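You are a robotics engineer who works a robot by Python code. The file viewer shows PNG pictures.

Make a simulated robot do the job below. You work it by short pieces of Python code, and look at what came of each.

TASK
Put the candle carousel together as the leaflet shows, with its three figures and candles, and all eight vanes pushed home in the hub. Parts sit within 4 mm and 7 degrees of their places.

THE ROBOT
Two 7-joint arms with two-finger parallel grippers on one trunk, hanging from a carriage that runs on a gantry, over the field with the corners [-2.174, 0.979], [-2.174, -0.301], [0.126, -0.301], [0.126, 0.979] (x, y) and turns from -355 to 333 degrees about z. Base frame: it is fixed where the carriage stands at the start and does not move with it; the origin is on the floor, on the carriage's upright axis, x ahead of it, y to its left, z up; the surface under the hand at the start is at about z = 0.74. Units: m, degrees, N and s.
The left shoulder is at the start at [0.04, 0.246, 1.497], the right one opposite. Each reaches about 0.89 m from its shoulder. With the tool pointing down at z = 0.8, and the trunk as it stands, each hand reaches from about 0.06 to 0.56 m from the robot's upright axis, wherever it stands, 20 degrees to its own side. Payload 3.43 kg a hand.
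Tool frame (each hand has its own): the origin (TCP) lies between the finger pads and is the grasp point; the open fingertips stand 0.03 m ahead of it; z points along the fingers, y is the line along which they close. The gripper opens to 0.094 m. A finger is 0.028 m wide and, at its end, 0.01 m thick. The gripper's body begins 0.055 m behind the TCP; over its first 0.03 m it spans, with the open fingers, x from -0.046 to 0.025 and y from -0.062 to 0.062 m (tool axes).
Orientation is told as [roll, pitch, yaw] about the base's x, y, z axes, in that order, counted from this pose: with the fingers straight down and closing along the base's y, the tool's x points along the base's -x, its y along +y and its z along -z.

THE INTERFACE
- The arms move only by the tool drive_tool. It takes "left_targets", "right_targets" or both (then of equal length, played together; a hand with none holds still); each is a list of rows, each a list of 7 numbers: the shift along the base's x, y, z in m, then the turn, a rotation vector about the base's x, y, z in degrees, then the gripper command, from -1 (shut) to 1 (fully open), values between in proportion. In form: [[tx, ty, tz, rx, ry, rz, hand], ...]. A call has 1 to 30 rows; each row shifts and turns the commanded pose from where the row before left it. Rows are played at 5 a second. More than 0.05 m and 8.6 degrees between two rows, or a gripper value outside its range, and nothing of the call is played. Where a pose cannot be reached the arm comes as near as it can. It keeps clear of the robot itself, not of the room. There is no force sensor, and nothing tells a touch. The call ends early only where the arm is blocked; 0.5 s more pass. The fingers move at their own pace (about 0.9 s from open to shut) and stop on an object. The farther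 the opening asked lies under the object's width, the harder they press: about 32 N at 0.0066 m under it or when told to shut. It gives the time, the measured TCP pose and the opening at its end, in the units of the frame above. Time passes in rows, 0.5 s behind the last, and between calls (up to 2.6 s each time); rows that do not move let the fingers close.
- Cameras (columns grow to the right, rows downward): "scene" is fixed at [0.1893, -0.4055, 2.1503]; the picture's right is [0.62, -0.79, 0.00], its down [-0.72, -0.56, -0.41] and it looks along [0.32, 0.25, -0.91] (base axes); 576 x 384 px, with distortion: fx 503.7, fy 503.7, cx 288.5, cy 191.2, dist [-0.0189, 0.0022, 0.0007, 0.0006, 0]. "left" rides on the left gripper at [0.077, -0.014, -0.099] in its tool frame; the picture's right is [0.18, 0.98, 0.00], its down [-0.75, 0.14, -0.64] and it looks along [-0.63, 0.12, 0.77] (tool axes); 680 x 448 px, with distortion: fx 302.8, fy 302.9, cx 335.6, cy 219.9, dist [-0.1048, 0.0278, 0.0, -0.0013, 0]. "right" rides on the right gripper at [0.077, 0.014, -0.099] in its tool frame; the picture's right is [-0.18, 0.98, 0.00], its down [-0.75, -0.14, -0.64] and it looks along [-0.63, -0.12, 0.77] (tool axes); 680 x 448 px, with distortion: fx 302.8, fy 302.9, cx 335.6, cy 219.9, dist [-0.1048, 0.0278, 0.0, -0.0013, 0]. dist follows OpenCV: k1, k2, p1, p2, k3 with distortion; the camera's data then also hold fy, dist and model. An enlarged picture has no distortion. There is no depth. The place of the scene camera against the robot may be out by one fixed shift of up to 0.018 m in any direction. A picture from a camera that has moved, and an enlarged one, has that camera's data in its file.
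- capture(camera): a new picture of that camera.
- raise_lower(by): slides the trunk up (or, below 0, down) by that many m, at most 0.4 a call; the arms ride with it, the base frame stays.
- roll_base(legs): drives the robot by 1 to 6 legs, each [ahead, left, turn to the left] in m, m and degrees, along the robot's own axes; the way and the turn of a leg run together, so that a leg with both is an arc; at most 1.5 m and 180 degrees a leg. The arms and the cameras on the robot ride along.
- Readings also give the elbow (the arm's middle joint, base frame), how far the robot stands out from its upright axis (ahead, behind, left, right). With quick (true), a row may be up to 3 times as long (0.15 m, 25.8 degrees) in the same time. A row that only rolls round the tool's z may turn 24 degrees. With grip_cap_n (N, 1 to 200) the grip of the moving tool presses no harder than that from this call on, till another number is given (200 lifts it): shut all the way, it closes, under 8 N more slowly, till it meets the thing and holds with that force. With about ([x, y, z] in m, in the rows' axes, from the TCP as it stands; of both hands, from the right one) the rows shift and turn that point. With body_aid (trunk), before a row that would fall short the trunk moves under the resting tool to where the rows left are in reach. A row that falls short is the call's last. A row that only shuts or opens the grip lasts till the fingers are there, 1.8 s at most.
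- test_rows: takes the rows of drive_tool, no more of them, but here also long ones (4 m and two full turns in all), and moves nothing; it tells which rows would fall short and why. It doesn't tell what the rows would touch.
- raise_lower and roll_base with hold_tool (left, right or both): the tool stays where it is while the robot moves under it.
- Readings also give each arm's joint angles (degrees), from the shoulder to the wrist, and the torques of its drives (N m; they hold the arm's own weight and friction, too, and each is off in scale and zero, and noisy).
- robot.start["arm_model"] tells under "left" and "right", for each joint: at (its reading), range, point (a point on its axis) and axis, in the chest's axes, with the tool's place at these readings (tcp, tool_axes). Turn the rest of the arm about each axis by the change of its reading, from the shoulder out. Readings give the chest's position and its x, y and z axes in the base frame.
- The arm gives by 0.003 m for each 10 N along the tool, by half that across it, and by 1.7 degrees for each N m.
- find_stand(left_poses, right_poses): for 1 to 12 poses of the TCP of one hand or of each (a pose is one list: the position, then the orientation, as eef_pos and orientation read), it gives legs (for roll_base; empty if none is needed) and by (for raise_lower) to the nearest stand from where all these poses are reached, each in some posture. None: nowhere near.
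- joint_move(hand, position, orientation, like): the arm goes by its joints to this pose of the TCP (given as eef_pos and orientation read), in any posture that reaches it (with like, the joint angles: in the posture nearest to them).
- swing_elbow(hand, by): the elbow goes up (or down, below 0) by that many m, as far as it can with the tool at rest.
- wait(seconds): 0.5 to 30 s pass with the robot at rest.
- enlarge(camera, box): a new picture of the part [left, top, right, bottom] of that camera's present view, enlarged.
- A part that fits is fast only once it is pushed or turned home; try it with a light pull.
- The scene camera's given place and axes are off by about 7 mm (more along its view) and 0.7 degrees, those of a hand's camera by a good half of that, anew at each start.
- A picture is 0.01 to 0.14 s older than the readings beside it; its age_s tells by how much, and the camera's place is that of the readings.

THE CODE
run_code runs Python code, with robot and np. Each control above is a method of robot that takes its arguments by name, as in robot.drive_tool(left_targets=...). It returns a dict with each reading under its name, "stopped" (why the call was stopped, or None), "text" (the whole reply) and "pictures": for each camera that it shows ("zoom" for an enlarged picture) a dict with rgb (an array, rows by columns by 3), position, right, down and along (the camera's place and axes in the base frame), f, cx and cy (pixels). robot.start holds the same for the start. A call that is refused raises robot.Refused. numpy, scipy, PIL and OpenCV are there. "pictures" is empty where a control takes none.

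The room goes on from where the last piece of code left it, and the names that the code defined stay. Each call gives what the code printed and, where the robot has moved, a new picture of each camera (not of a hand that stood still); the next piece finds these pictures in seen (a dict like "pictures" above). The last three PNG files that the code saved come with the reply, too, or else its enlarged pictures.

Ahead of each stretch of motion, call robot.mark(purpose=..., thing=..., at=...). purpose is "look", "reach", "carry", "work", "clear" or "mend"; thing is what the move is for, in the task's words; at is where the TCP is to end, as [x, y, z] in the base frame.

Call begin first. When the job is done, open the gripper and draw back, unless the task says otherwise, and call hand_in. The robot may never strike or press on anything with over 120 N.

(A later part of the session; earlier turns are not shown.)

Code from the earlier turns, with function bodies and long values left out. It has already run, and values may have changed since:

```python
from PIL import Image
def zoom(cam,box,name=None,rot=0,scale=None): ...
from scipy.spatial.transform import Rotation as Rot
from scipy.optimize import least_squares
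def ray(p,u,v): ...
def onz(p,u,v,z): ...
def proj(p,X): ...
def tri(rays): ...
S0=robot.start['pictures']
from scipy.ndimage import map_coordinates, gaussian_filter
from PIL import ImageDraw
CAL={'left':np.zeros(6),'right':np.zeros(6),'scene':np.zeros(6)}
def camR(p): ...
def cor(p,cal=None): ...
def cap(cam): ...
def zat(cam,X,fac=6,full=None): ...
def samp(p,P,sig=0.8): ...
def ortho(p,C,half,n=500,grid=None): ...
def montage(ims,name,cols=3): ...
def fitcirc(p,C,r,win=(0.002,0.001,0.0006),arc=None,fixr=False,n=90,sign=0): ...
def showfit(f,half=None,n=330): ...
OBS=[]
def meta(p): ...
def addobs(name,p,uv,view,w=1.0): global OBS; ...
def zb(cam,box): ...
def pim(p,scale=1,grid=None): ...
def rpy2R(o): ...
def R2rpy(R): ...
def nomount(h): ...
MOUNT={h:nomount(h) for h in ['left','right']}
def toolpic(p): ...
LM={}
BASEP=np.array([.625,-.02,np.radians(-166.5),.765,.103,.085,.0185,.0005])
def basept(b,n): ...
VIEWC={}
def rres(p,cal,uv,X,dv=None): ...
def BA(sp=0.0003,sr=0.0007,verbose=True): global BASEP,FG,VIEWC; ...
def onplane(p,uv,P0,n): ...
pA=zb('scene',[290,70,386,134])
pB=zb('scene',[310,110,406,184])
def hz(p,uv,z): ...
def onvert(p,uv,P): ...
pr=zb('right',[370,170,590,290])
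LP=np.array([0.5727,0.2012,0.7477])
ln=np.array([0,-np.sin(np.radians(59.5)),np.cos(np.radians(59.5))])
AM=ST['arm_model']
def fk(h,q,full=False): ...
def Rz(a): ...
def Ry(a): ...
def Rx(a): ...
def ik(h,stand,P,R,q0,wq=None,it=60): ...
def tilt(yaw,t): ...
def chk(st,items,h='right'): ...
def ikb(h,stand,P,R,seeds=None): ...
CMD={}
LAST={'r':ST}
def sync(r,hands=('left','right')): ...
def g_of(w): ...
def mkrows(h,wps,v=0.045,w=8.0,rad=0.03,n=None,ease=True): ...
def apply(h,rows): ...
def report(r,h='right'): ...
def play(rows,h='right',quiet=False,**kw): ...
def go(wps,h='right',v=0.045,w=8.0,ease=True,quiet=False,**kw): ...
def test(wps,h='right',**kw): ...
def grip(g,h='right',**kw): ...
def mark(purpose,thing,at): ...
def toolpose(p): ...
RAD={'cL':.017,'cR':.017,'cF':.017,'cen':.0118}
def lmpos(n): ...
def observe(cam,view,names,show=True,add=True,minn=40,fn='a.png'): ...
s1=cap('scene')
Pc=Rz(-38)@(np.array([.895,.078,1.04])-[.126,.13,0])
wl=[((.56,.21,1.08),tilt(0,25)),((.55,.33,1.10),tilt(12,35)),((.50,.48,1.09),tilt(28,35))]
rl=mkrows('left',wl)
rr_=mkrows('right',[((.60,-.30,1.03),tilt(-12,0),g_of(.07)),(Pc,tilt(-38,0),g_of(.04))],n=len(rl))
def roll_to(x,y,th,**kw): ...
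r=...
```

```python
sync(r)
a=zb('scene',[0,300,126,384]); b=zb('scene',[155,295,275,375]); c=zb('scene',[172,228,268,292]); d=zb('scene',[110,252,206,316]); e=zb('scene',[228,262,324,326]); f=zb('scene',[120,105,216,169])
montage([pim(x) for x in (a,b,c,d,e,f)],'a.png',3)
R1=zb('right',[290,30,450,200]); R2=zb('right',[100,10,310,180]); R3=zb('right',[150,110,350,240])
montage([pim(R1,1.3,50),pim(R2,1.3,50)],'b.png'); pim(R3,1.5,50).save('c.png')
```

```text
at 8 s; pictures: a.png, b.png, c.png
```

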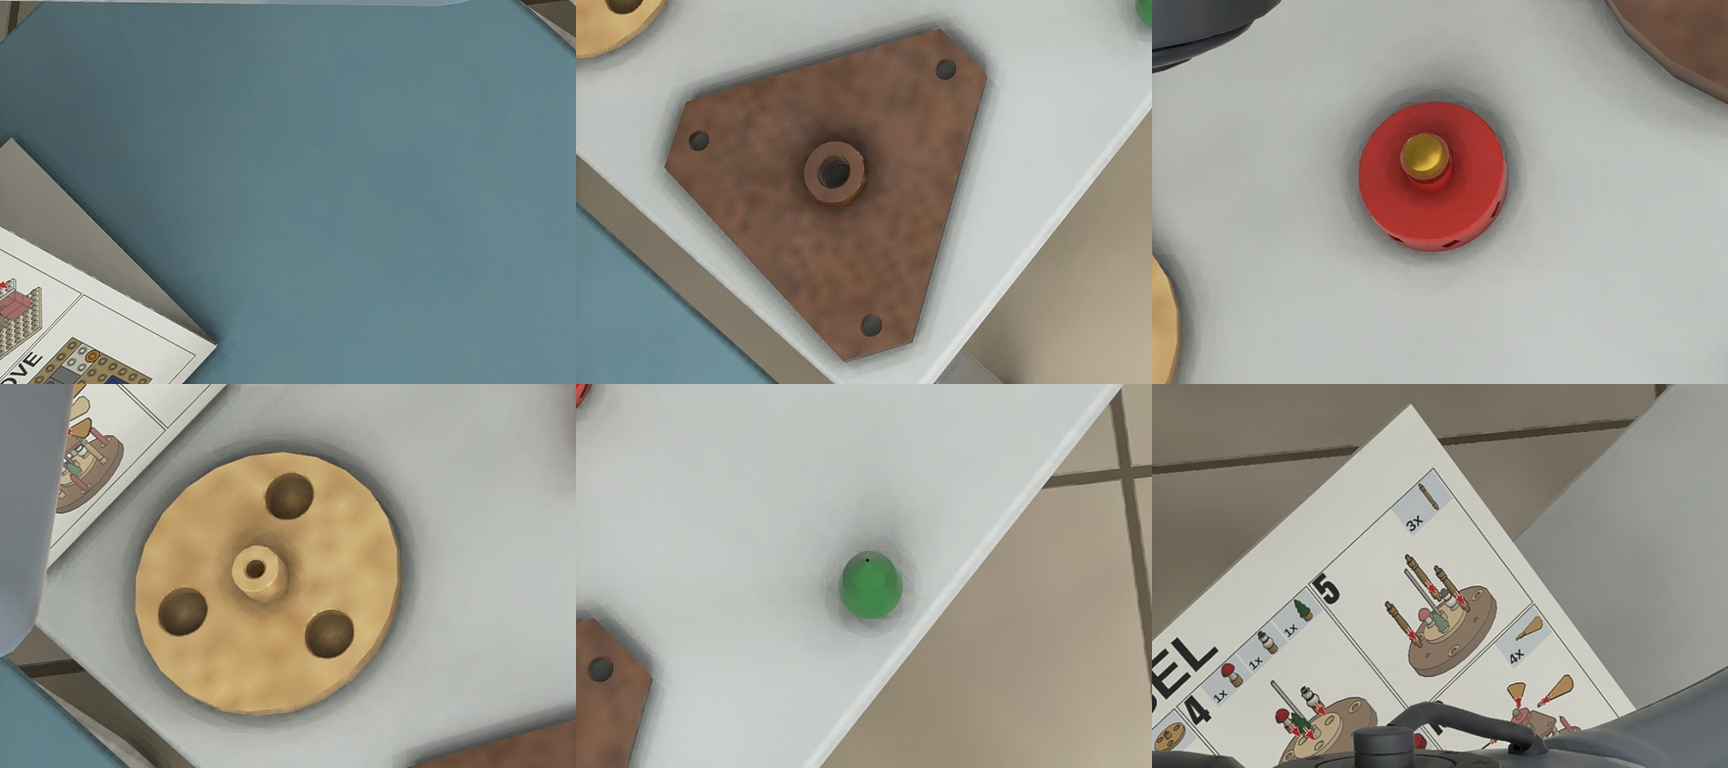

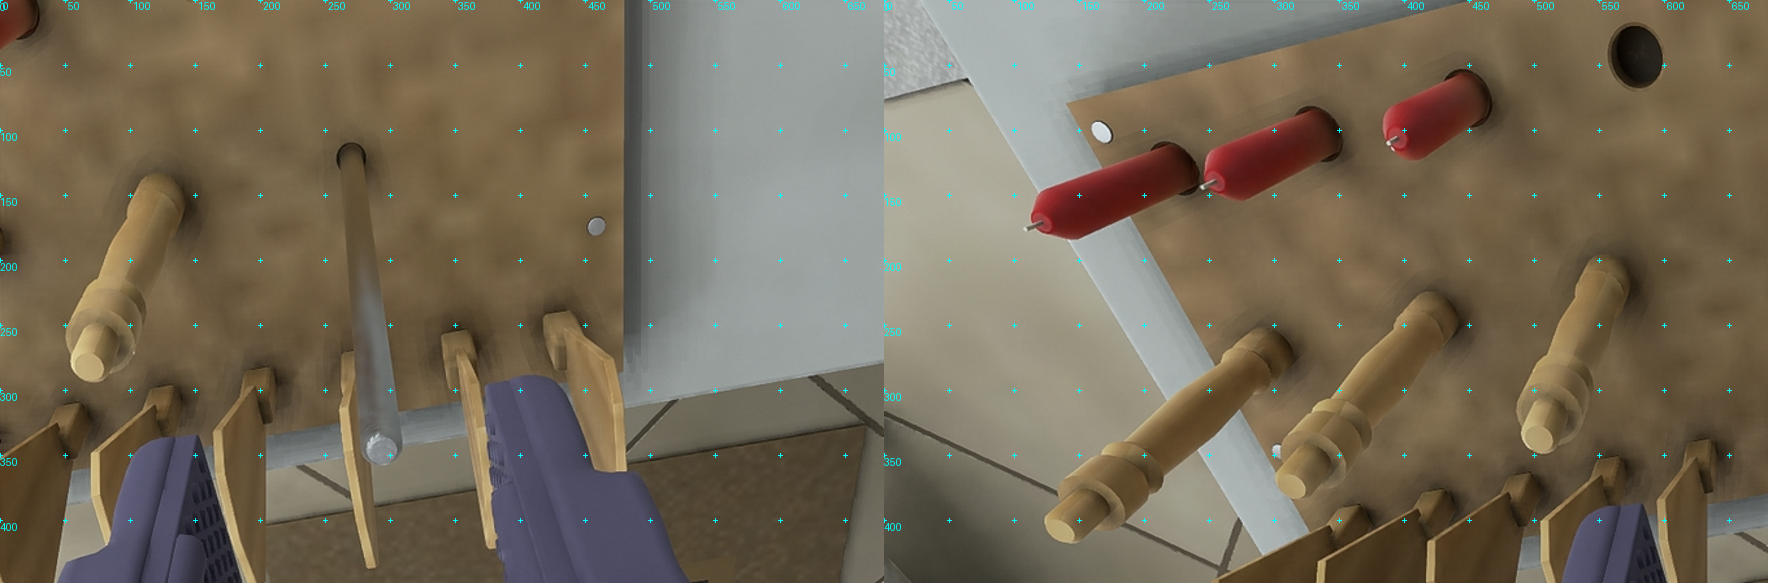

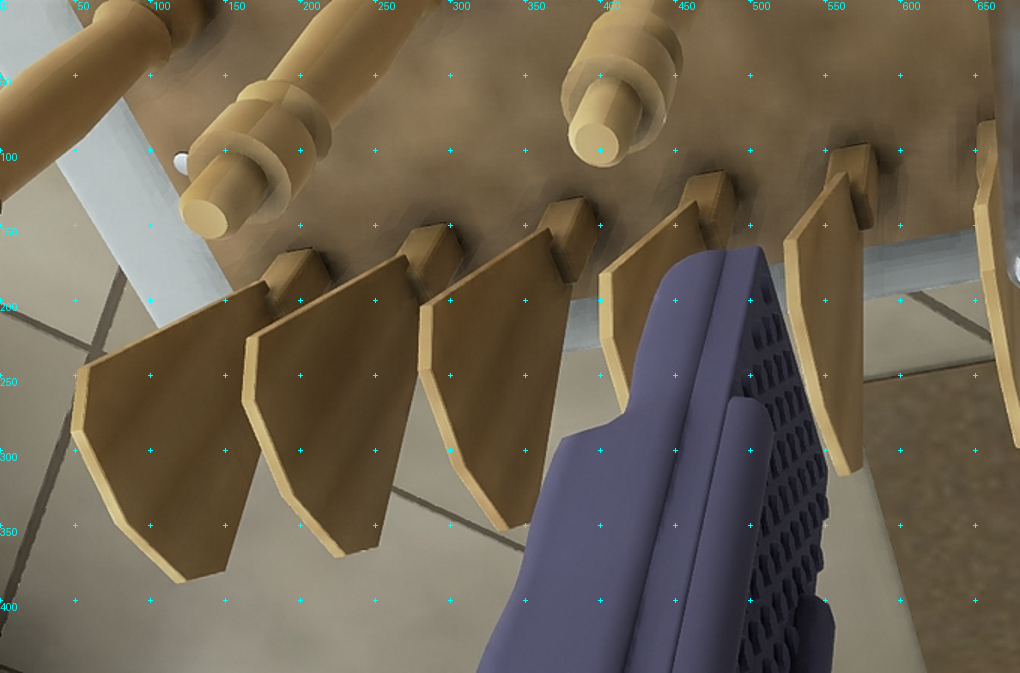

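```python
print('other leaflet',hz(a,(216,345),.745),hz(a,(13,140),.74))
observe('scene',2,['cL','cR','cF','cen'],show=False)
def pick(cam,view,n,X,r,uvp=None,arc=None,win=(.001,.0006,.0004),w=.7,fac=6,add=True):
    "circle fit near X (or near a pixel of a picture, at X's height)"
    if uvp is not None: X=hz(uvp[0],uvp[1],X[2])
    X=np.array(X,float); p=zat(cam,X,fac)
    if arc=='far':
        d=X-p['position']; az=np.degrees(np.arctan2(d[1],d[0])); arc=(az-100,az+100)
    f=fitcirc(p,X,r,win=win,arc=arc); print(cam,n,f['C'],round(f['r'],5),f['n'],round(f['mad']*1e3,3))
    if add: addobs(n,p,f['uv'],view,w)
    IMS.append(showfit(f,n=190)); return f
IMS=[]
pS3=zb('scene',[190,110,300,190])
for n,z,rr,ru,su,arc in [('sFL',.764,.003,(R1,(459,174)),(pA,(60,206.5)),None),('sNR',.764,.003,(R2,(167,101)),(pB,(280.5,382.5)),None),('hole',.763,.0088,(R2,(578,42)),(pB,(43,193.5)),None),
     ('shaftR',.975,.004,(R1,(293,342)),(pA,(158,102.5)),'far'),('post1',.905,.004,(R1,(69,281)),(pB,(164,16)),None),('post2',.905,.004,(R2,(313,372)),(pB,(266,82)),None),('post3',.905,.004,(R2,(135,406)),(pB,(370.5,149)),None)]:
    pick('right',2,n,[0,0,z],rr,ru,arc); pick('scene',2,n,[0,0,z],rr,su,arc,w=.5)
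pick('scene',2,'sNL',[0,0,.764],.003,(pS3,(441,92)),w=.5); pick('scene',2,'sFR',[0,0,.764],.003,(pB,(396.5,242)),w=.5)
addobs('sNL',pr,(1043/1.7-.2,204/1.7-.2),0,.3); addobs('sNR',pr,(80/1.7-.2,339/1.7-.2),0,.3); addobs('sFR',pr,(102/1.7-.2,563/1.7-.2),0,.3)
montage(IMS,'a.png',8)
BA(sp=.0006,sr=.0012)
```

```text
other leaflet [-0.1342  0.1744  0.745 ] [-0.1346  0.3658  0.74  ]
scene cL ok d mm [0.04 0.04] r 0.01697 86 0.09
scene cR ok d mm [-0.05 -0.15] r 0.01691 90 0.064
scene cF ok d mm [0.11 0.01] r 0.01697 87 0.088
scene cen ok d mm [-0.13 -0.27] r 0.01193 80 0.096
right sFL [0.9456 0.163  0.764 ] 0.00314 90 0.038
scene sFL [0.9465 0.1621 0.764 ] 0.003 82 0.123
right sNR [ 0.8251 -0.1482  0.764 ] 0.00307 90 0.034
scene sNR [ 0.8251 -0.1507  0.764 ] 0.0031 82 0.07
right hole [0.8402 0.0384 0.763 ] 0.00911 69 0.077
scene hole [0.8404 0.0371 0.763 ] 0.0087 83 0.079
right shaftR [0.9042 0.0784 0.975 ] 0.004 82 0.07
scene shaftR [0.9076 0.0769 0.975 ] 0.00321 79 0.099
right post1 [0.9063 0.0073 0.905 ] 0.00375 71 0.092
scene post1 [0.9084 0.0082 0.905 ] 0.0036 63 0.115
right post2 [ 0.9059 -0.0633  0.905 ] 0.00361 77 0.022
scene post2 [ 0.9073 -0.063   0.905 ] 0.00455 49 0.148
right post3 [ 0.9056 -0.1342  0.905 ] 0.00363 79 0.034
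scene post3 [ 0.9078 -0.1326  0.905 ] 0.00377 56 0.121
scene sNL [0.8262 0.1625 0.764 ] 0.0029 48 0.14
scene sFR [ 0.9452 -0.1511  0.764 ] 0.00308 81 0.122
  res left 0 pN [0.5841 0.0921]
  res scene 0 hat [-0.2564 -0.5597]
  res scene 2 shaftR [-0.5533  0.6698]
  res scene 2 post2 [ 0.3326 -0.3453]
cost 24.859081410357398 75
left [-0.0246  2.234   8.2318] [-0.1288 -0.2463 -0.0325] sd [0.32 0.74 1.56] [0.14 0.1  0.08]
right [-3.8818  1.5287  0.9387] [ 0.1607 -0.0911  0.0902] sd [0.36 0.72 1.61] [0.12 0.11 0.08]
scene [-7.3941 -8.6113  2.2096] [-0.0593 -0.3225 -0.0586] sd [3.84 4.11 2.38] [0.16 0.15 0.09]
base [ 0.6311 -0.0194 -2.9553  0.7659  0.1019  0.0839  0.0159  0.0009] -169.32733432879786 sd [1.0182 0.414  1.4149 1.8453 0.1791 0.1872 0.2294 0.2168]
FG [ 0.0135 -0.0134  0.0297  0.0007]
bush [0.7813 0.2457 0.7663] [1.34 0.76 2.06]
hat [0.6942 0.1993 0.8102] [1.17 0.66 1.92]
hole [0.8403 0.0381 0.7608] [1.21 0.63 2.14]
post1 [0.9056 0.0081 0.9077] [1.22 0.64 1.94]
post2 [ 0.9054 -0.0625  0.9068] [1.19 0.75 1.81]
post3 [ 0.9049 -0.132   0.9078] [1.19 0.82 1.77]
sFL [0.9474 0.164  0.7593] [2.01 1.33 4.13]
sFR [ 0.9451 -0.1501  0.7624] [1.75 0.83 2.39]
sNL [0.8254 0.1628 0.7629] [1.54 1.08 2.41]
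sNR [ 0.825  -0.1496  0.7624] [1.24 0.72 1.88]
shaftR [0.9058 0.0783 0.9732] [1.63 0.56 2.62]
('left', 0) [-0.29 -0.06 -0.45] [-0.012  0.    -0.009]
('left', 1) [-0.1  -0.51 -0.02] [-0.02   0.014 -0.011]
('right', 0) [-0.07  0.8   0.26] [0.015 0.007 0.071]
('right', 1) [-0.02 -0.15 -0.06] [-0.012 -0.003 -0.026]
('right', 2) [ 0.48 -0.04  0.25] [ 0.012 -0.012 -0.031]
at 8 s; pictures: a.png
```

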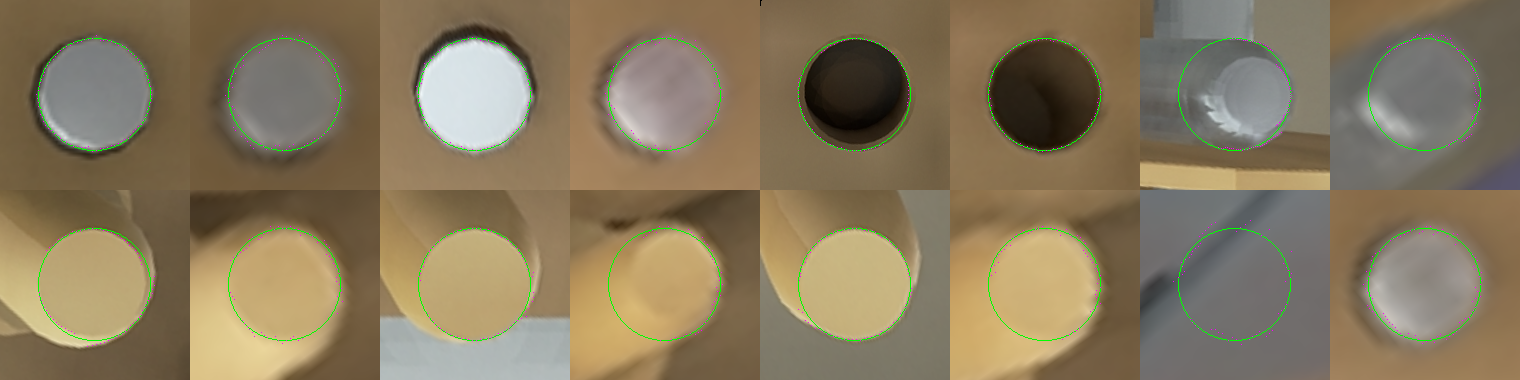

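```python
addobs('sNL',pS3,(440.8,91.8),2,.4)
IMS=[]
f=pick('right',2,'shaftR',[.9054,.0782,.975],.0028,win=(.0004,.0003),w=.6)
OBS=[o for o in OBS if not(o['name']=='post2' and o['p']['cam']=='scene')]
BA(sp=.0006,sr=.0012,verbose=False); print(LM['shaftR'],VIEWC[('right',2)])
def truetool(cam,view):
    p=[o['p'] for o in OBS if o['view']==view and o['p']['cam']==cam][0]; P,R=toolpose(p); dv=VIEWC[(cam,view)]; Rr=Rot.from_rotvec(dv[3:]).as_matrix()
    c=np.array(p['position']); return c+dv[:3]+Rr@(P-c),Rr@R
P,R=truetool('right',2); print(P,R2rpy(R),CMD['right'][0],R2rpy(CMD['right'][1]))
CMD['right']=((P+CMD['right'][0])/2,Rot.from_matrix([R,CMD['right'][1]]).mean().as_matrix())
G=np.array([LM['shaftR'][0],LM['shaftR'][1],.951])
mark('reach','shaft',G)
r=go([(G+[0,0,.05],tilt(0,0),g_of(.035)),(G,None,g_of(.026),.03)])
```

```text
right shaftR [0.9053 0.0784 0.975 ] 0.00281 79 0.027
[0.9072 0.0782 0.9727] [ 0.0004 -0.      0.0002 -0.     -0.0003 -0.0002]
[0.8922 0.0741 1.0406] [ 0.2892 -0.1965 -0.3381] [0.8929 0.075  1.0398] [ 0.3 -0.1 -0.4]
t9.9 right [0.9085 0.0785 0.9501] [-0.1, 0.2, -0.1] open 0.0301 | meas-cmd mm [ 1.3  0.3 -0.9] deg [-0.1  0.2 -0.1] | q [40, 19, 20, 43, -8, -87, 18] elb [0.56 0.01 1.19] chest z 1.4183
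at 10 s; pictures: scene, right, 172_zoom.png
```

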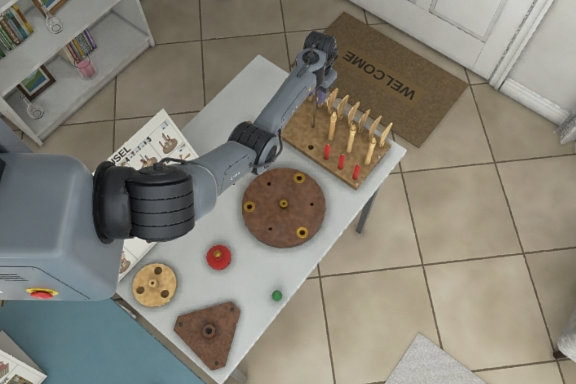

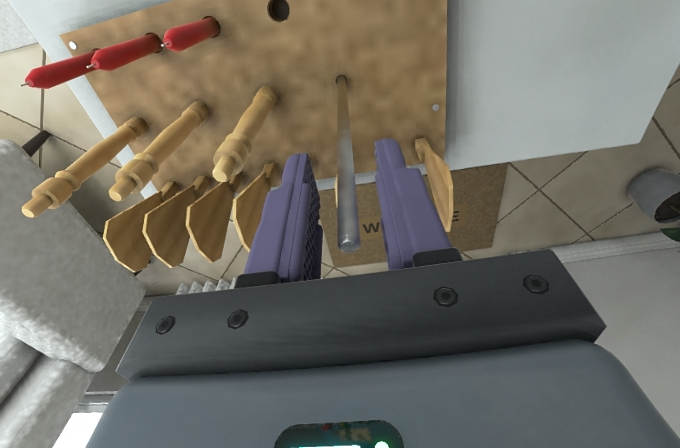

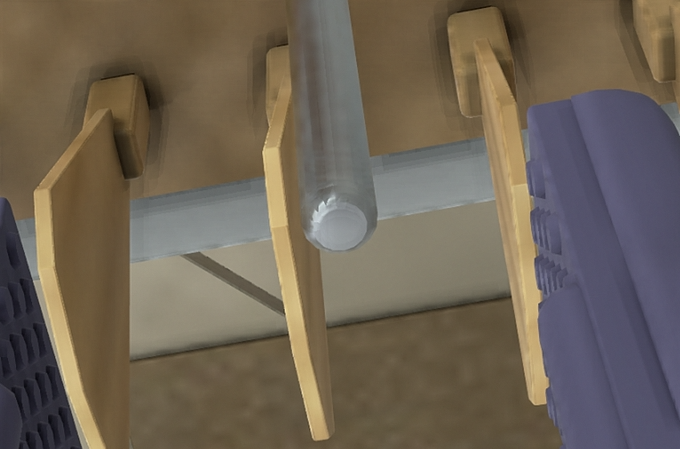

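```python
IMS=[]
a=zb('right',[290,205,404,280])
pim(a,1,50).save('b.png')
for n,rr in [('sFL',.003),('sNR',.003),('post1',.0036),('post2',.0036),('post3',.0036)]:
    pick('right',3,n,LM[n],rr,win=(.0015,.0006,.0003))
X=hz(S0['right'] if False else cap('right'),(349,245),LM['shaftR'][2]); print(X)
pick('right',3,'shaftR',X,.0028,win=(.0008,.0004,.0003))
montage(IMS,'a.png',8)
BA(sp=.0006,sr=.0012)
P,R=truetool('right',3); print(P,R2rpy(R),R.T@(LM['shaftR']-P))
```

```text
right sFL [0.9471 0.1647 0.76  ] 0.00319 90 0.029
right sNR [ 0.8249 -0.1488  0.7624] 0.00309 90 0.035
right post1 [0.9052 0.0084 0.9074] 0.0036 79 0.016
right post2 [ 0.9053 -0.0627  0.9068] 0.00362 74 0.024
right post3 [ 0.9046 -0.1319  0.9076] 0.00359 81 0.029
[0.9071 0.0786 0.9727]
right shaftR [0.9075 0.0784 0.9727] 0.00281 74 0.103
  res left 0 pN [0.5764 0.0908]
  res scene 0 hat [-0.2777 -0.5283]
cost 22.491919172850025 85
left [-0.0771  2.2094  8.321 ] [-0.1359 -0.2211 -0.0493] sd [0.31 0.74 1.54] [0.13 0.1  0.08]
right [-3.947   1.4579  1.1043] [ 0.1358 -0.0628  0.0543] sd [0.34 0.71 1.58] [0.11 0.1  0.08]
scene [-6.0574 -7.7886  2.2037] [-0.0216 -0.374  -0.0741] sd [3.46 3.72 2.24] [0.14 0.13 0.08]
base [ 0.6313 -0.0193 -2.9547  0.7658  0.1019  0.084   0.0159  0.0009] -169.29391646576207 sd [0.959  0.3801 1.3076 1.806  0.1671 0.1775 0.2288 0.2153]
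FG [ 0.0135 -0.0134  0.0297  0.0007]
bush [0.7814 0.246  0.7662] [1.23 0.72 2.01]
hat [0.6942 0.1995 0.8101] [1.1  0.63 1.88]
hole [0.8403 0.0382 0.7611] [1.05 0.53 1.97]
post1 [0.9055 0.0082 0.9076] [1.04 0.53 1.72]
post2 [ 0.905  -0.0616  0.908 ] [1.07 0.85 1.8 ]
post3 [ 0.905  -0.1318  0.9078] [1.04 0.68 1.66]
sFL [0.9468 0.1639 0.7608] [1.74 1.13 3.67]
sFR [ 0.9451 -0.1499  0.7626] [1.61 0.72 2.33]
sNL [0.8253 0.1629 0.7631] [1.52 1.15 2.42]
sNR [ 0.8253 -0.1494  0.7624] [1.07 0.64 1.73]
shaftR [0.9063 0.0783 0.9741] [1.19 0.44 1.77]
('left', 0) [-0.36  0.01 -0.39] [-0.01   0.001 -0.005]
('left', 1) [-0.13 -0.45 -0.03] [-0.018  0.015 -0.009]
('right', 0) [-0.03  0.88  0.32] [0.024 0.006 0.058]
('right', 1) [ 0.04 -0.07 -0.03] [-0.002 -0.007 -0.034]
('right', 2) [ 0.16 -0.05  0.23] [ 0.035 -0.031 -0.005]
('right', 3) [ 0.31 -0.24 -0.1 ] [-0.049  0.019 -0.   ]
[0.9075 0.078  0.9511] [-0.1009  0.0559  0.0414] [ 0.0012  0.0002 -0.023 ]
at 10 s; pictures: b.png, a.png
```

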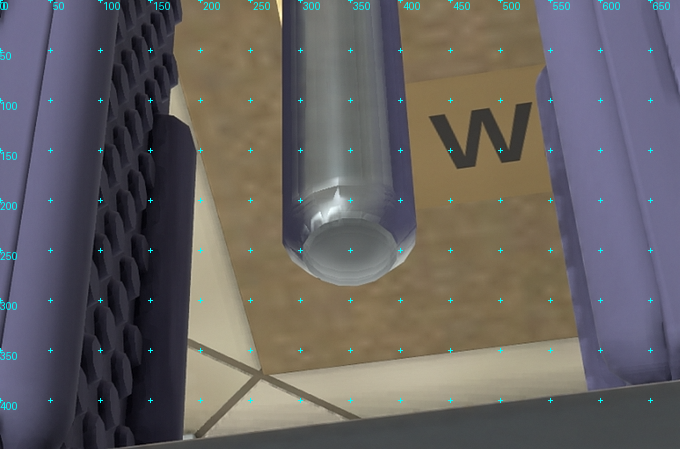

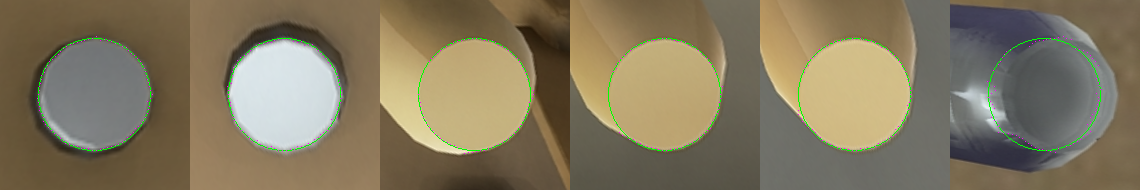

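```python
r=grip(-1)
mark('carry','shaft',[.631,-.019,1.005])
def lift(by):
    z0=LAST['r']['chest position'][2]; r=robot.raise_lower(by=by); LAST['r']=r
    for h in CMD: CMD[h]=(CMD[h][0]+[0,0,by],CMD[h][1])
    report(r); return r
r=lift(.065)
test([((.631,-.019,1.008),tilt(0,0))])
```

```text
t10.4 right [0.9088 0.0788 0.9525] [-0.1, 0.1, -0.1] open 0.0075 | meas-cmd mm [1.6 0.6 1.5] deg [-0.1  0.1 -0.1] | q [40, 19, 20, 44, -8, -87, 18] elb [0.56 0.   1.19] chest z 1.4183 
t11.8 right [0.9084 0.0783 1.0153] [-0.2, 0.2, -0.1] open 0.0075 | meas-cmd mm [ 1.2  0.1 -0.7] deg [-0.2  0.2 -0.1] | q [40, 19, 20, 44, -8, -87, 18] elb [0.56 0.   1.26] chest z 1.4825 
8 rows
every row is in reach
at 12 s; pictures: scene, right, left
```

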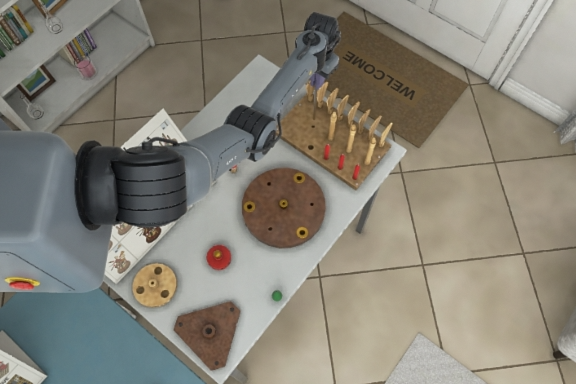

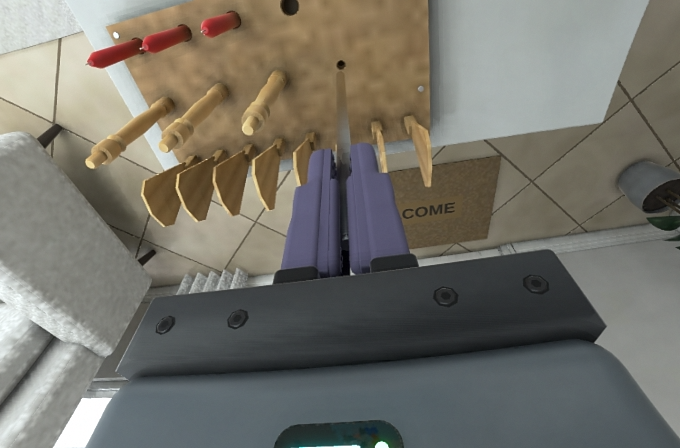

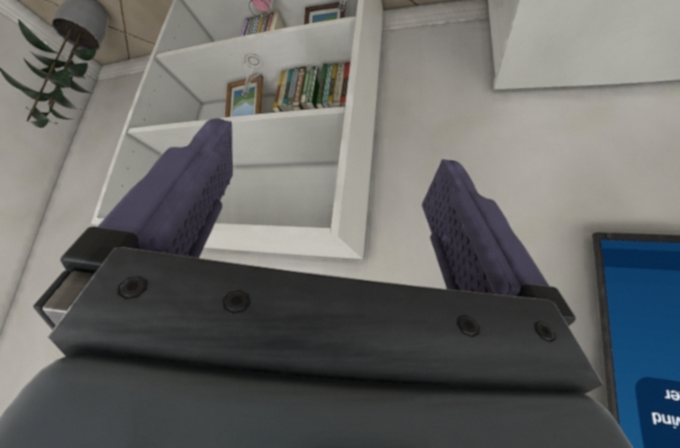

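```python
r=go([((.6305,-.0193,1.006),tilt(0,0))])
a=zat('right',[.631,-.019,.79],6); b=zat('scene',[.631,-.019,.80],6)
montage([pim(a,1.3,50),pim(b,1.3,50)],'a.png')
```

```text
t13.7 right [ 0.6308 -0.0193  1.0067] [-0.2, 0.2, -0.2] open 0.0075 | meas-cmd mm [ 0.3 -0.   0.7] deg [-0.2  0.2 -0.2] | q [-5, -11, 42, 114, -21, -104, 15] elb [ 0.28 -0.01  1.14] chest z 1.4825
at 14 s; pictures: scene, right, a.png
```

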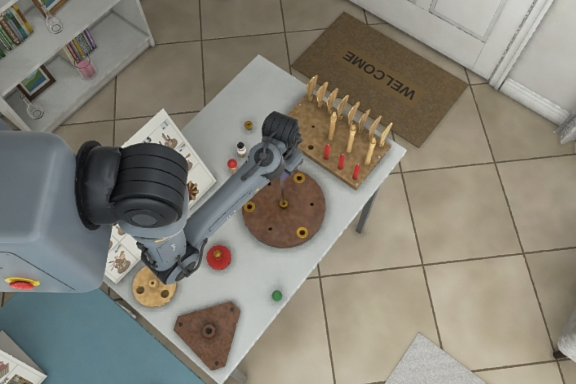

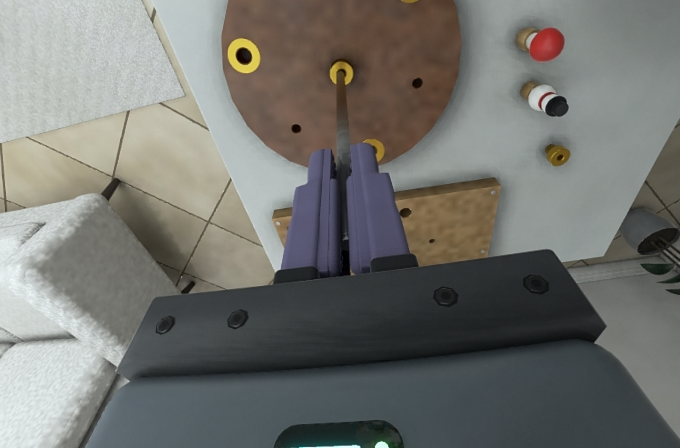

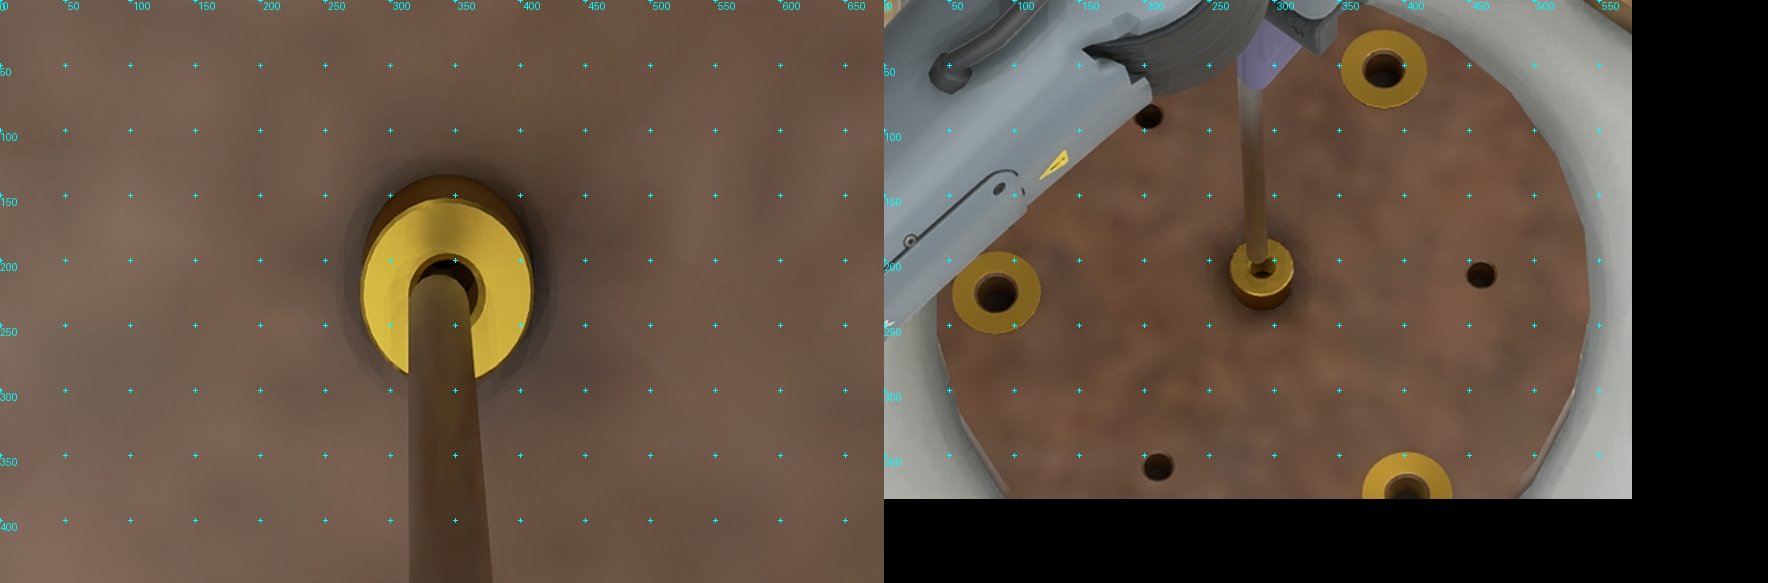

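```python
CUR={'view':4}
def cor(p,cal=None):
    c=CAL[p['cam']] if cal is None else cal
    R=camR(p); q=dict(p); pos=np.array(p['position'])+R@c[:3]; R2=R@Rot.from_rotvec(c[3:6]).as_matrix()
    if cal is None and (p['cam'],p.get('view')) in VIEWC and not p.get('tool'):
        dv=VIEWC[(p['cam'],p['view'])]; pos=pos+dv[:3]; R2=Rot.from_rotvec(dv[3:]).as_matrix()@R2
    q['position']=pos; q['right'],q['down'],q['along']=R2.T
    return q
def cap(cam):
    p=robot.capture(camera=cam)['pictures'][cam]; p['cam']=cam; p['view']=CUR['view']; return p
def zb(cam,box):
    p=robot.enlarge(camera=cam,box=[int(round(b)) for b in box])['pictures']['zoom']; p['cam']=cam; p['view']=CUR['view']; return p
def zat(cam,X,fac=6,full=None):
    f=full if full is not None else cap(cam)
    H,W=f['rgb'].shape[:2]; u,v=proj(cor(f),X); w,h=W/fac/2,H/fac/2
    u=np.clip(u,w,W-w); v=np.clip(v,h,H-h)
    return zb(cam,[u-w,v-h,u+w,v+h])
def toolpic(p):
    q=meta(p); t,R=MOUNT[p['cam']]; q['position']=t; q['right'],q['down'],q['along']=R.T; q['tool']=True; return q
RAD.update(sNL=.0031,sNR=.0031,sFL=.0031,sFR=.0031,hole=.009)
observe('right',4,['cR','cen','bush','hat','sNL','sNR','cF'],minn=35)
BA(sp=.0006,sr=.0012,verbose=False); print(BASEP,VIEWC[('right',4)])
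P,R=truetool('right',4); print('tool',P,R2rpy(R))
def edges(p,A,B,r,w=.0015,n=40):
    "silhouette edge pixels of a cylinder from A to B"
    q=cor(p); A,B=np.array(A,float),np.array(B,float); ax=(B-A)/np.linalg.norm(B-A); out=[]
    C=A+(B-A)*np.linspace(0,1,n)[:,None]; v=C-q['position']; nn=np.cross(ax,v); nn/=np.linalg.norm(nn,axis=1)[:,None]
    s=np.linspace(-w,w,61)
    for sg in(-1,1):
        Pp=C[:,None,:]+sg*nn[:,None,:]*(r+s)[None,:,None]; I=samp(p,Pp)
        g=gaussian_filter(np.nan_to_num(np.linalg.norm(np.gradient(I,axis=1),axis=2)),(1,1.5)); k=g.argmax(1); ok=(k>1)&(k<59)&~np.isnan(I).any((1,2))
        for i in np.where(ok)[0]:
            a,b,c=g[i,k[i]-1:k[i]+2]; off=0.5*(a-c)/(a-2*b+c-1e-12); E=C[i]+sg*nn[i]*(r+s[k[i]]+off*(s[1]-s[0])); d=E-q['position']
            out.append((q['position'],d/np.linalg.norm(d),sg,E))
    return out
def fitaxis(ps,A,B,r,ws=(.0025,.001,.0006),fixr=False,show=True):
    "near-vertical cylinder; ps: list of (picture, f0, f1) parts of A..B"
    A,B=np.array(A,float),np.array(B,float)
    for w in ws:
        ed=[edges(p,A+(B-A)*f0,A+(B-A)*f1,r,w) for p,f0,f1 in ps]; E=sum(ed,[])
        O=np.array([e[0] for e in E]);D=np.array([e[1] for e in E]);S=np.array([e[2] for e in E])
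        def f(x):
            a=np.r_[x[:2],A[2]]; b=np.r_[x[2:4],B[2]]; nn=np.cross(b-a,D); nn/=np.linalg.norm(nn,axis=1)[:,None]
            return np.r_[((O-a)*nn).sum(1)-S*(r if fixr else x[4]),(x-x0)*.01]
        x0=np.r_[A[:2],B[:2],r]; o=least_squares(f,x0,loss='cauchy',f_scale=w/6,x_scale=1e-3); A[:2]=o.x[:2];B[:2]=o.x[2:4]; r=o.x[4]
    if show:
        for (p,_,_),e in zip(ps,ed):
            im=pim(p); d=ImageDraw.Draw(im)
            for x in e: u,v=proj(cor(p),x[3]); d.ellipse([u-1,v-1,u+1,v+1],fill=(255,0,255))
            d.line([*proj(cor(p),A),*proj(cor(p),B)],fill=(0,255,0)); IMS.append(im)
    return A,B,r,np.median(abs(f(o.x)))
IMS=[]
a=zat('right',[.631,-.019,.86],4); b=zat('scene',[.631,-.019,.88],6)
A,B,rr,m=fitaxis([(a,.03,.75),(b,.03,.75)],[.6325,-.020,.797],[.6305,-.0193,1.0],.004); print(A,B,rr,m,'hole',basept(BASEP,'cen'))
montage(IMS,'b.png'); IMS=[]
for c,p in(('right',zat('right',A,6)),('scene',zat('scene',A,6))):
    d=A-p['position']; az=np.degrees(np.arctan2(d[1],d[0]))+180
    f=fitcirc(p,A,.004,win=(.002,.001,.0005),arc=(az-70,az+70),fixr=True); print(c,f['C'],onvert(p,f['uv'],A)); IMS.append(showfit(f,.012))
montage(IMS,'c.png')
```

```text
right cR ok d mm [1.22 0.82] r 0.01691 90 0.024
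right cen ok d mm [1.26 1.12] r 0.01151 65 0.015
right bush ok d mm [1.25 1.99] r 0.01293 90 0.044
right hat ok d mm [1.14 1.96] r 0.00698 84 0.023
right sNL ok d mm [2.06 2.1 ] r 0.00317 89 0.06
right sNR ok d mm [2.37 0.41] r 0.00318 89 0.055
right cF ok d mm [1.65 1.37] r 0.01701 50 0.029
[ 0.6315 -0.0191 -2.9544  0.7655  0.1019  0.084   0.0159  0.0009] [-0.0004 -0.0007 -0.0007 -0.0001  0.001  -0.0008]
tool [ 0.6306 -0.0193  1.007 ] [-0.1385  0.1372  0.0535]
[ 0.6281 -0.0198  0.797 ] [ 0.6282 -0.0191  1.    ] 0.003952751397792564 3.3468064833397804e-05 hole [ 0.6315 -0.0191  0.7814]
right [ 0.6271 -0.0193  0.797 ] (np.float64(0.7924373391665902), np.float64(0.00035788411245231205))
scene [ 0.6296 -0.0188  0.797 ] (np.float64(0.8012681675649225), np.float64(0.00013357554470948914))
at 14 s; pictures: a.png, b.png, c.png
```

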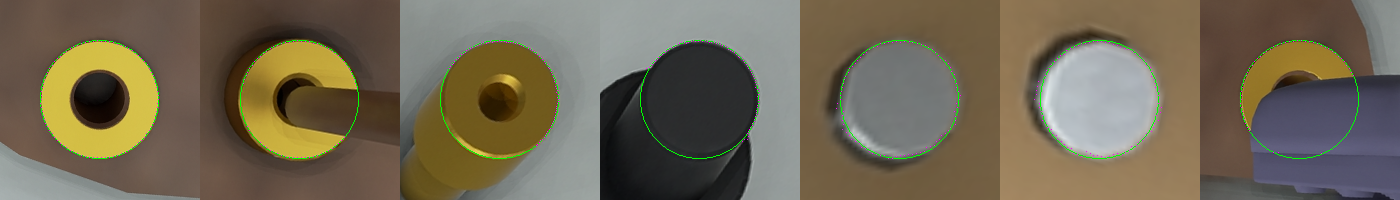

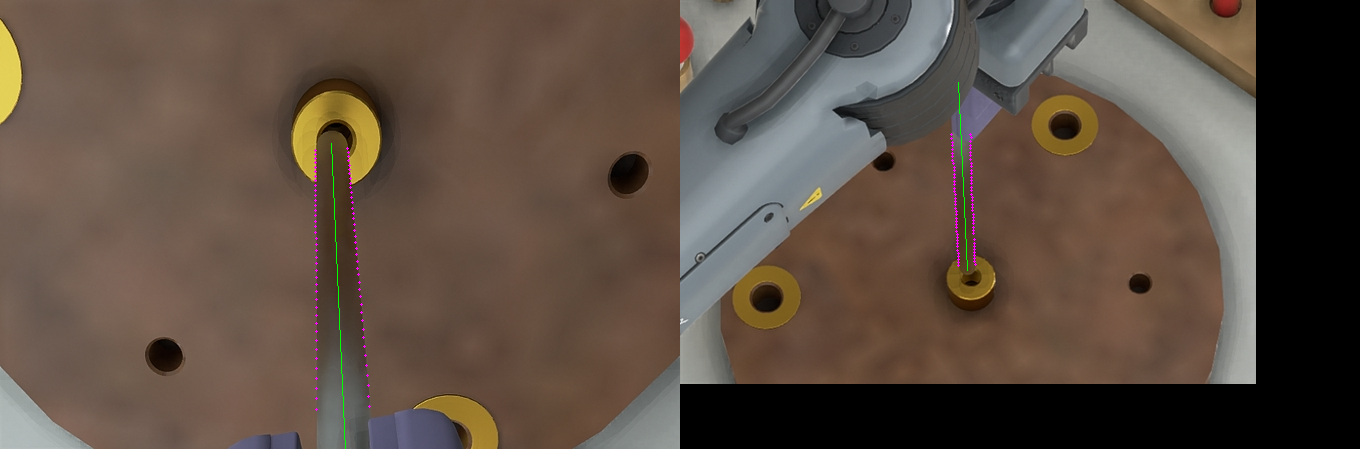

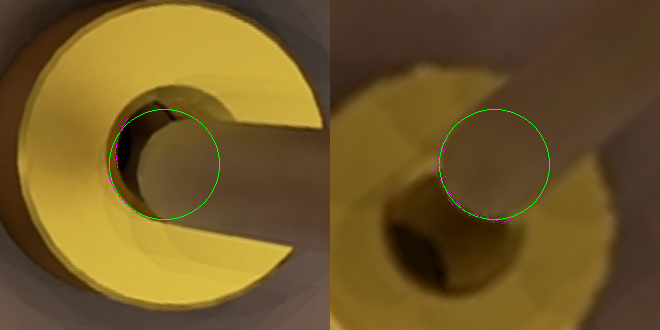

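```python
def locate(names=('cL','cR','cF','cen','bush','hat','sNL','sNR'),cam='right',sp=.0008,sr=.0012,show=False,quiet=True,minn=35):
    "new view: pose of the hand camera from the known marks"
    import io,contextlib
    CUR['view']+=1; v=CUR['view']
    with contextlib.redirect_stdout(io.StringIO()) if quiet else contextlib.nullcontext():
        out=observe(cam,v,[n for n in names if n in RAD],show=show,minn=minn,fn='loc.png')
    obs=[o for o in OBS if o['view']==v and o['p']['cam']==cam]; p=cap(cam)
    P0,R0_=toolpose(p); r=LAST['r']; Pr,Rr=np.array(r[cam+'_eef_pos']),rpy2R(r[cam+'_orientation']); c=np.array(p['position'])
    def tp(dv):
        Rd=Rot.from_rotvec(dv[3:]).as_matrix(); return c+dv[:3]+Rd@(P0-c),Rd@R0_
    def f(dv):
        P,R=tp(dv)
        return np.concatenate([rres(o['p'],CAL[cam],o['uv'],lmpos(o['name']),dv)/.00012*o['w'] for o in obs]+[dv[:3]/sp,dv[3:]/sr,(P-Pr)/sp,Rot.from_matrix(R@Rr.T).as_rotvec()/.002])
    o=least_squares(f,np.zeros(6),x_scale=1e-3,loss='soft_l1',f_scale=2.5); VIEWC[(cam,v)]=o.x; P,R=tp(o.x); CUR['tool']=(P,R)
    print('view',v,list(out),'maxres mm',round(abs(o.fun[:2*len(obs)]).max()*.12,2) if obs else None,'tool',P,R2rpy(R).round(2),'tool-cmd mm',((P-CMD[cam][0])*1e3).round(2))
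    return P,R
C0=CMD['right'][0].copy(); print('tool-cmd before',(P-C0)*1e3)
T=C0+[.0034,.0007,0]
r=go([(T+[0,0,-.010],None,None,.012),(T+[0,0,-.026],None,None,.008)])
P,R=locate()
a=zat('right',[.631,-.019,.79],6); b=zat('scene',[.631,-.019,.80],6)
montage([pim(a),pim(b)],'a.png')
```

```text
tool-cmd before [0.0987 0.0102 1.0267]
t15.0 right [ 0.6353 -0.0187  0.9798] [-0.1, 0.2, -0.2] open 0.0075 | meas-cmd mm [ 1.4 -0.1 -0.2] deg [-0.1  0.2 -0.2] | q [-6, -9, 41, 109, -21, -100, 16] elb [ 0.28 -0.02  1.15] chest z 1.4824 
view 5 ['cR', 'cF', 'cen', 'bush', 'hat', 'sNL', 'sNR'] maxres mm 0.22 tool [ 0.6343 -0.0186  0.9799] [-0.1   0.18  0.03] tool-cmd mm [ 0.35 -0.04 -0.11]
at 15 s; pictures: scene, right, a.png
```

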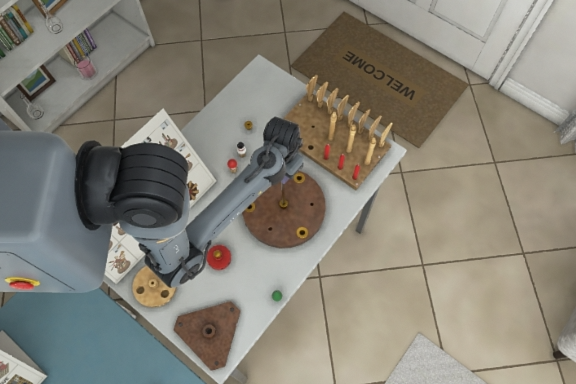

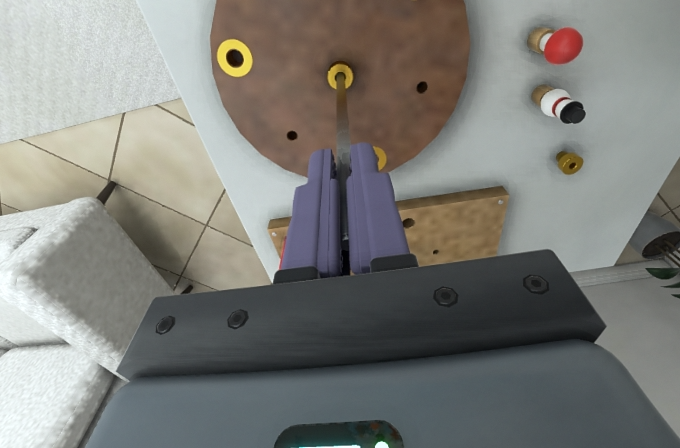

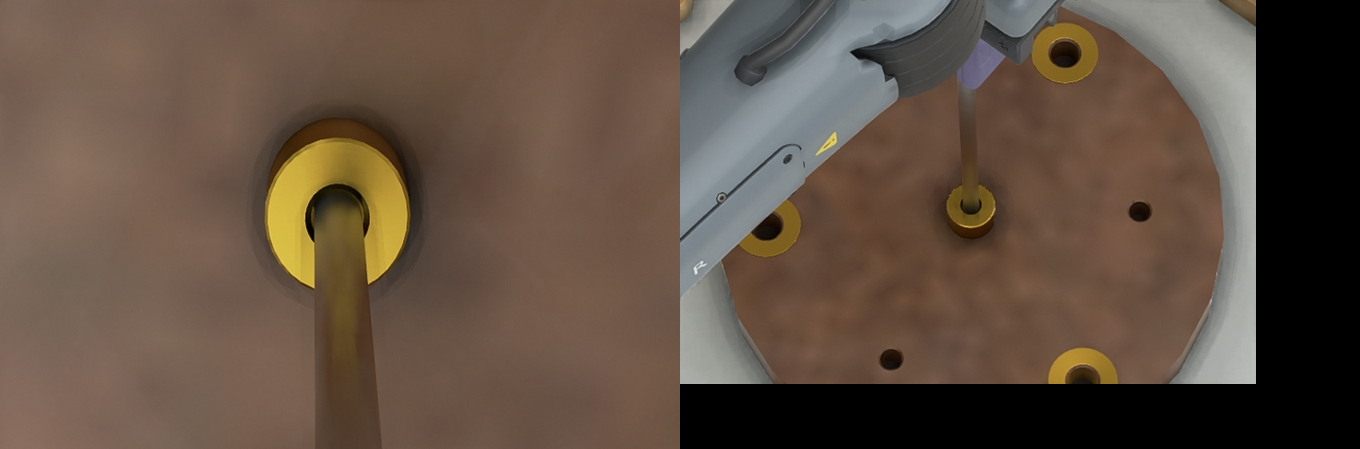

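```python
print(r['right_joint torques'])
mark('work','shaft',CMD['right'][0]+[0,0,-.024])
r=go([(CMD['right'][0]+[0,0,-.024],None,None,.008)]); print(r['right_joint torques'])
P,R=locate()
```

```text
[7.77, 3.45, -0.35, 9.92, -0.12, 0.03, -0.36]
t16.3 right [ 0.6343 -0.0182  0.9551] [-0.2, 0.2, -0.1] open 0.0075 | meas-cmd mm [ 0.4  0.4 -0.9] deg [-0.2  0.2 -0.1] | q [-7, -8, 40, 106, -20, -96, 18] elb [ 0.28 -0.03  1.14] chest z 1.4825 
[7.12, 3.11, -0.59, 9.76, -0.11, 0.06, -0.29]
view 6 ['cR', 'cF', 'cen', 'bush', 'hat', 'sNL', 'sNR'] maxres mm 0.41 tool [ 0.6337 -0.0178  0.9559] [-0.23  0.17  0.05] tool-cmd mm [-0.17  0.75 -0.07]
at 16 s; pictures: scene, right, 236_zoom.png, 237_zoom.png, 238_zoom.png
```

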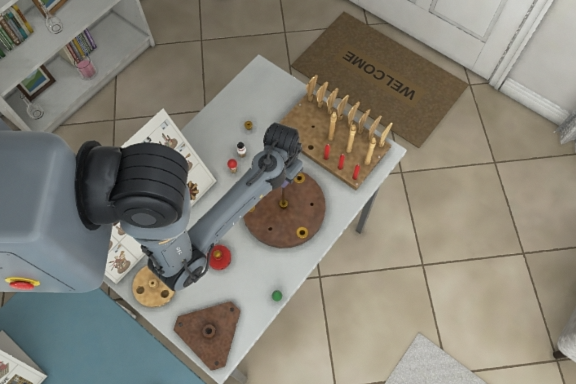

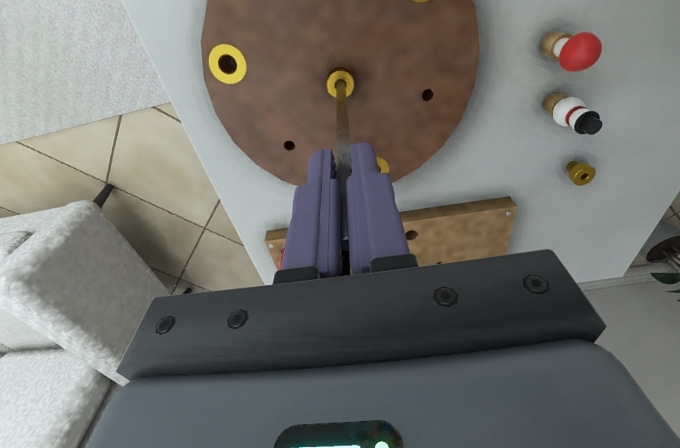

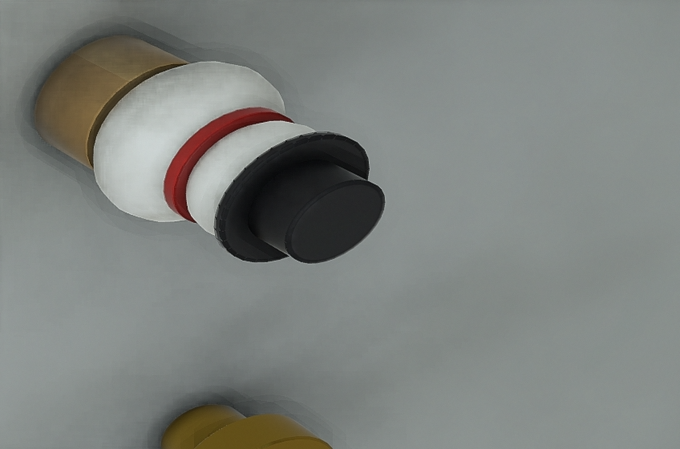

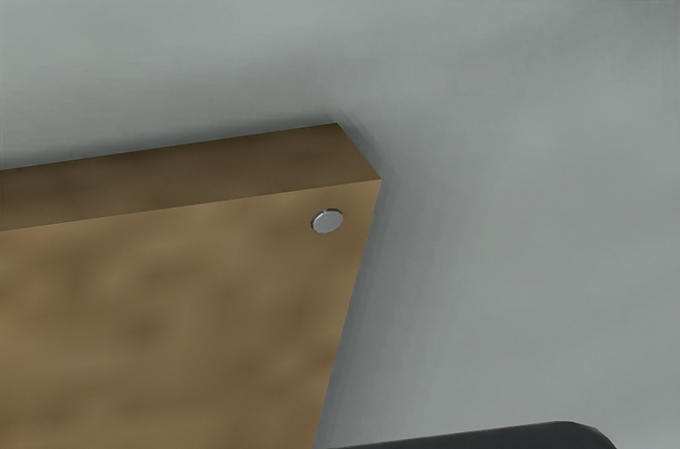

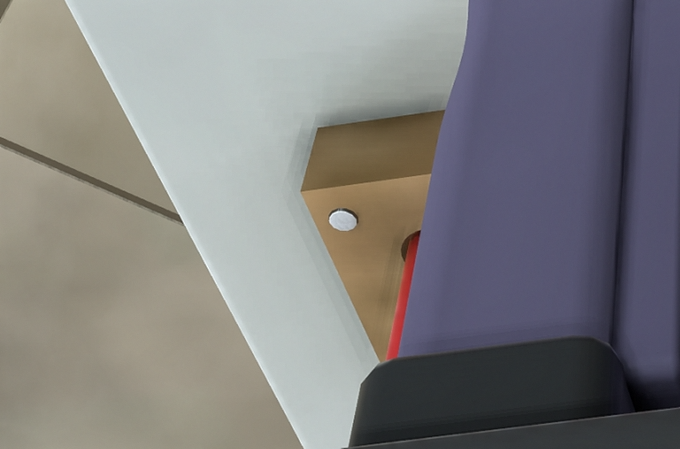

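```python
def blank(): Image.new('RGB',(8,8)).save('z.png')
r=go([(CMD['right'][0]+[0,0,-.007],None,None,.004)]); print(r['right_joint torques'])
P,R=locate(); blank()
```

```text
t17.4 right [ 0.637  -0.0187  0.9548] [0.0, 0.3, 0.1] open 0.0075 | meas-cmd mm [ 3.1 -0.1  5.8] deg [-0.   0.3  0.1] | q [-6, -8, 40, 105, -20, -96, 17] elb [ 0.28 -0.03  1.14] chest z 1.482 
[4.32, 1.57, -0.77, 5.5, 0.03, 0.72, -0.23]
view 7 ['cR', 'cF', 'cen', 'bush', 'hat', 'sNL', 'sNR'] maxres mm 0.13 tool [ 0.6361 -0.019   0.9555] [0.04 0.32 0.12] tool-cmd mm [ 2.19 -0.43  6.54]
at 17 s; pictures: scene, z.png
```

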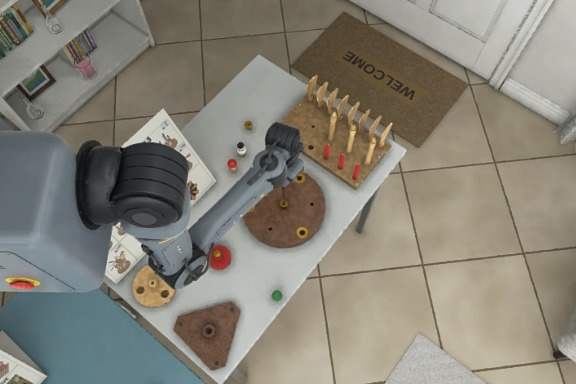

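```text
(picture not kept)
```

```python
zt=.7405
pP=zb('scene',[110,252,206,316]); 
pP0=d if isinstance(d,dict) else None
print(type(d),type(e),type(c))
pRo=zb('scene',[155,295,275,375])
im1=ortho(pP,[.225,.115,.755],.085,700,.02); im2=ortho(pRo,[.235,-.07,.75],.12,700,.02)
montage([im1,im2],'a.png')
```

```text
<class 'numpy.ndarray'> <class 'dict'> <class 'str'>
at 17 s; pictures: a.png
```

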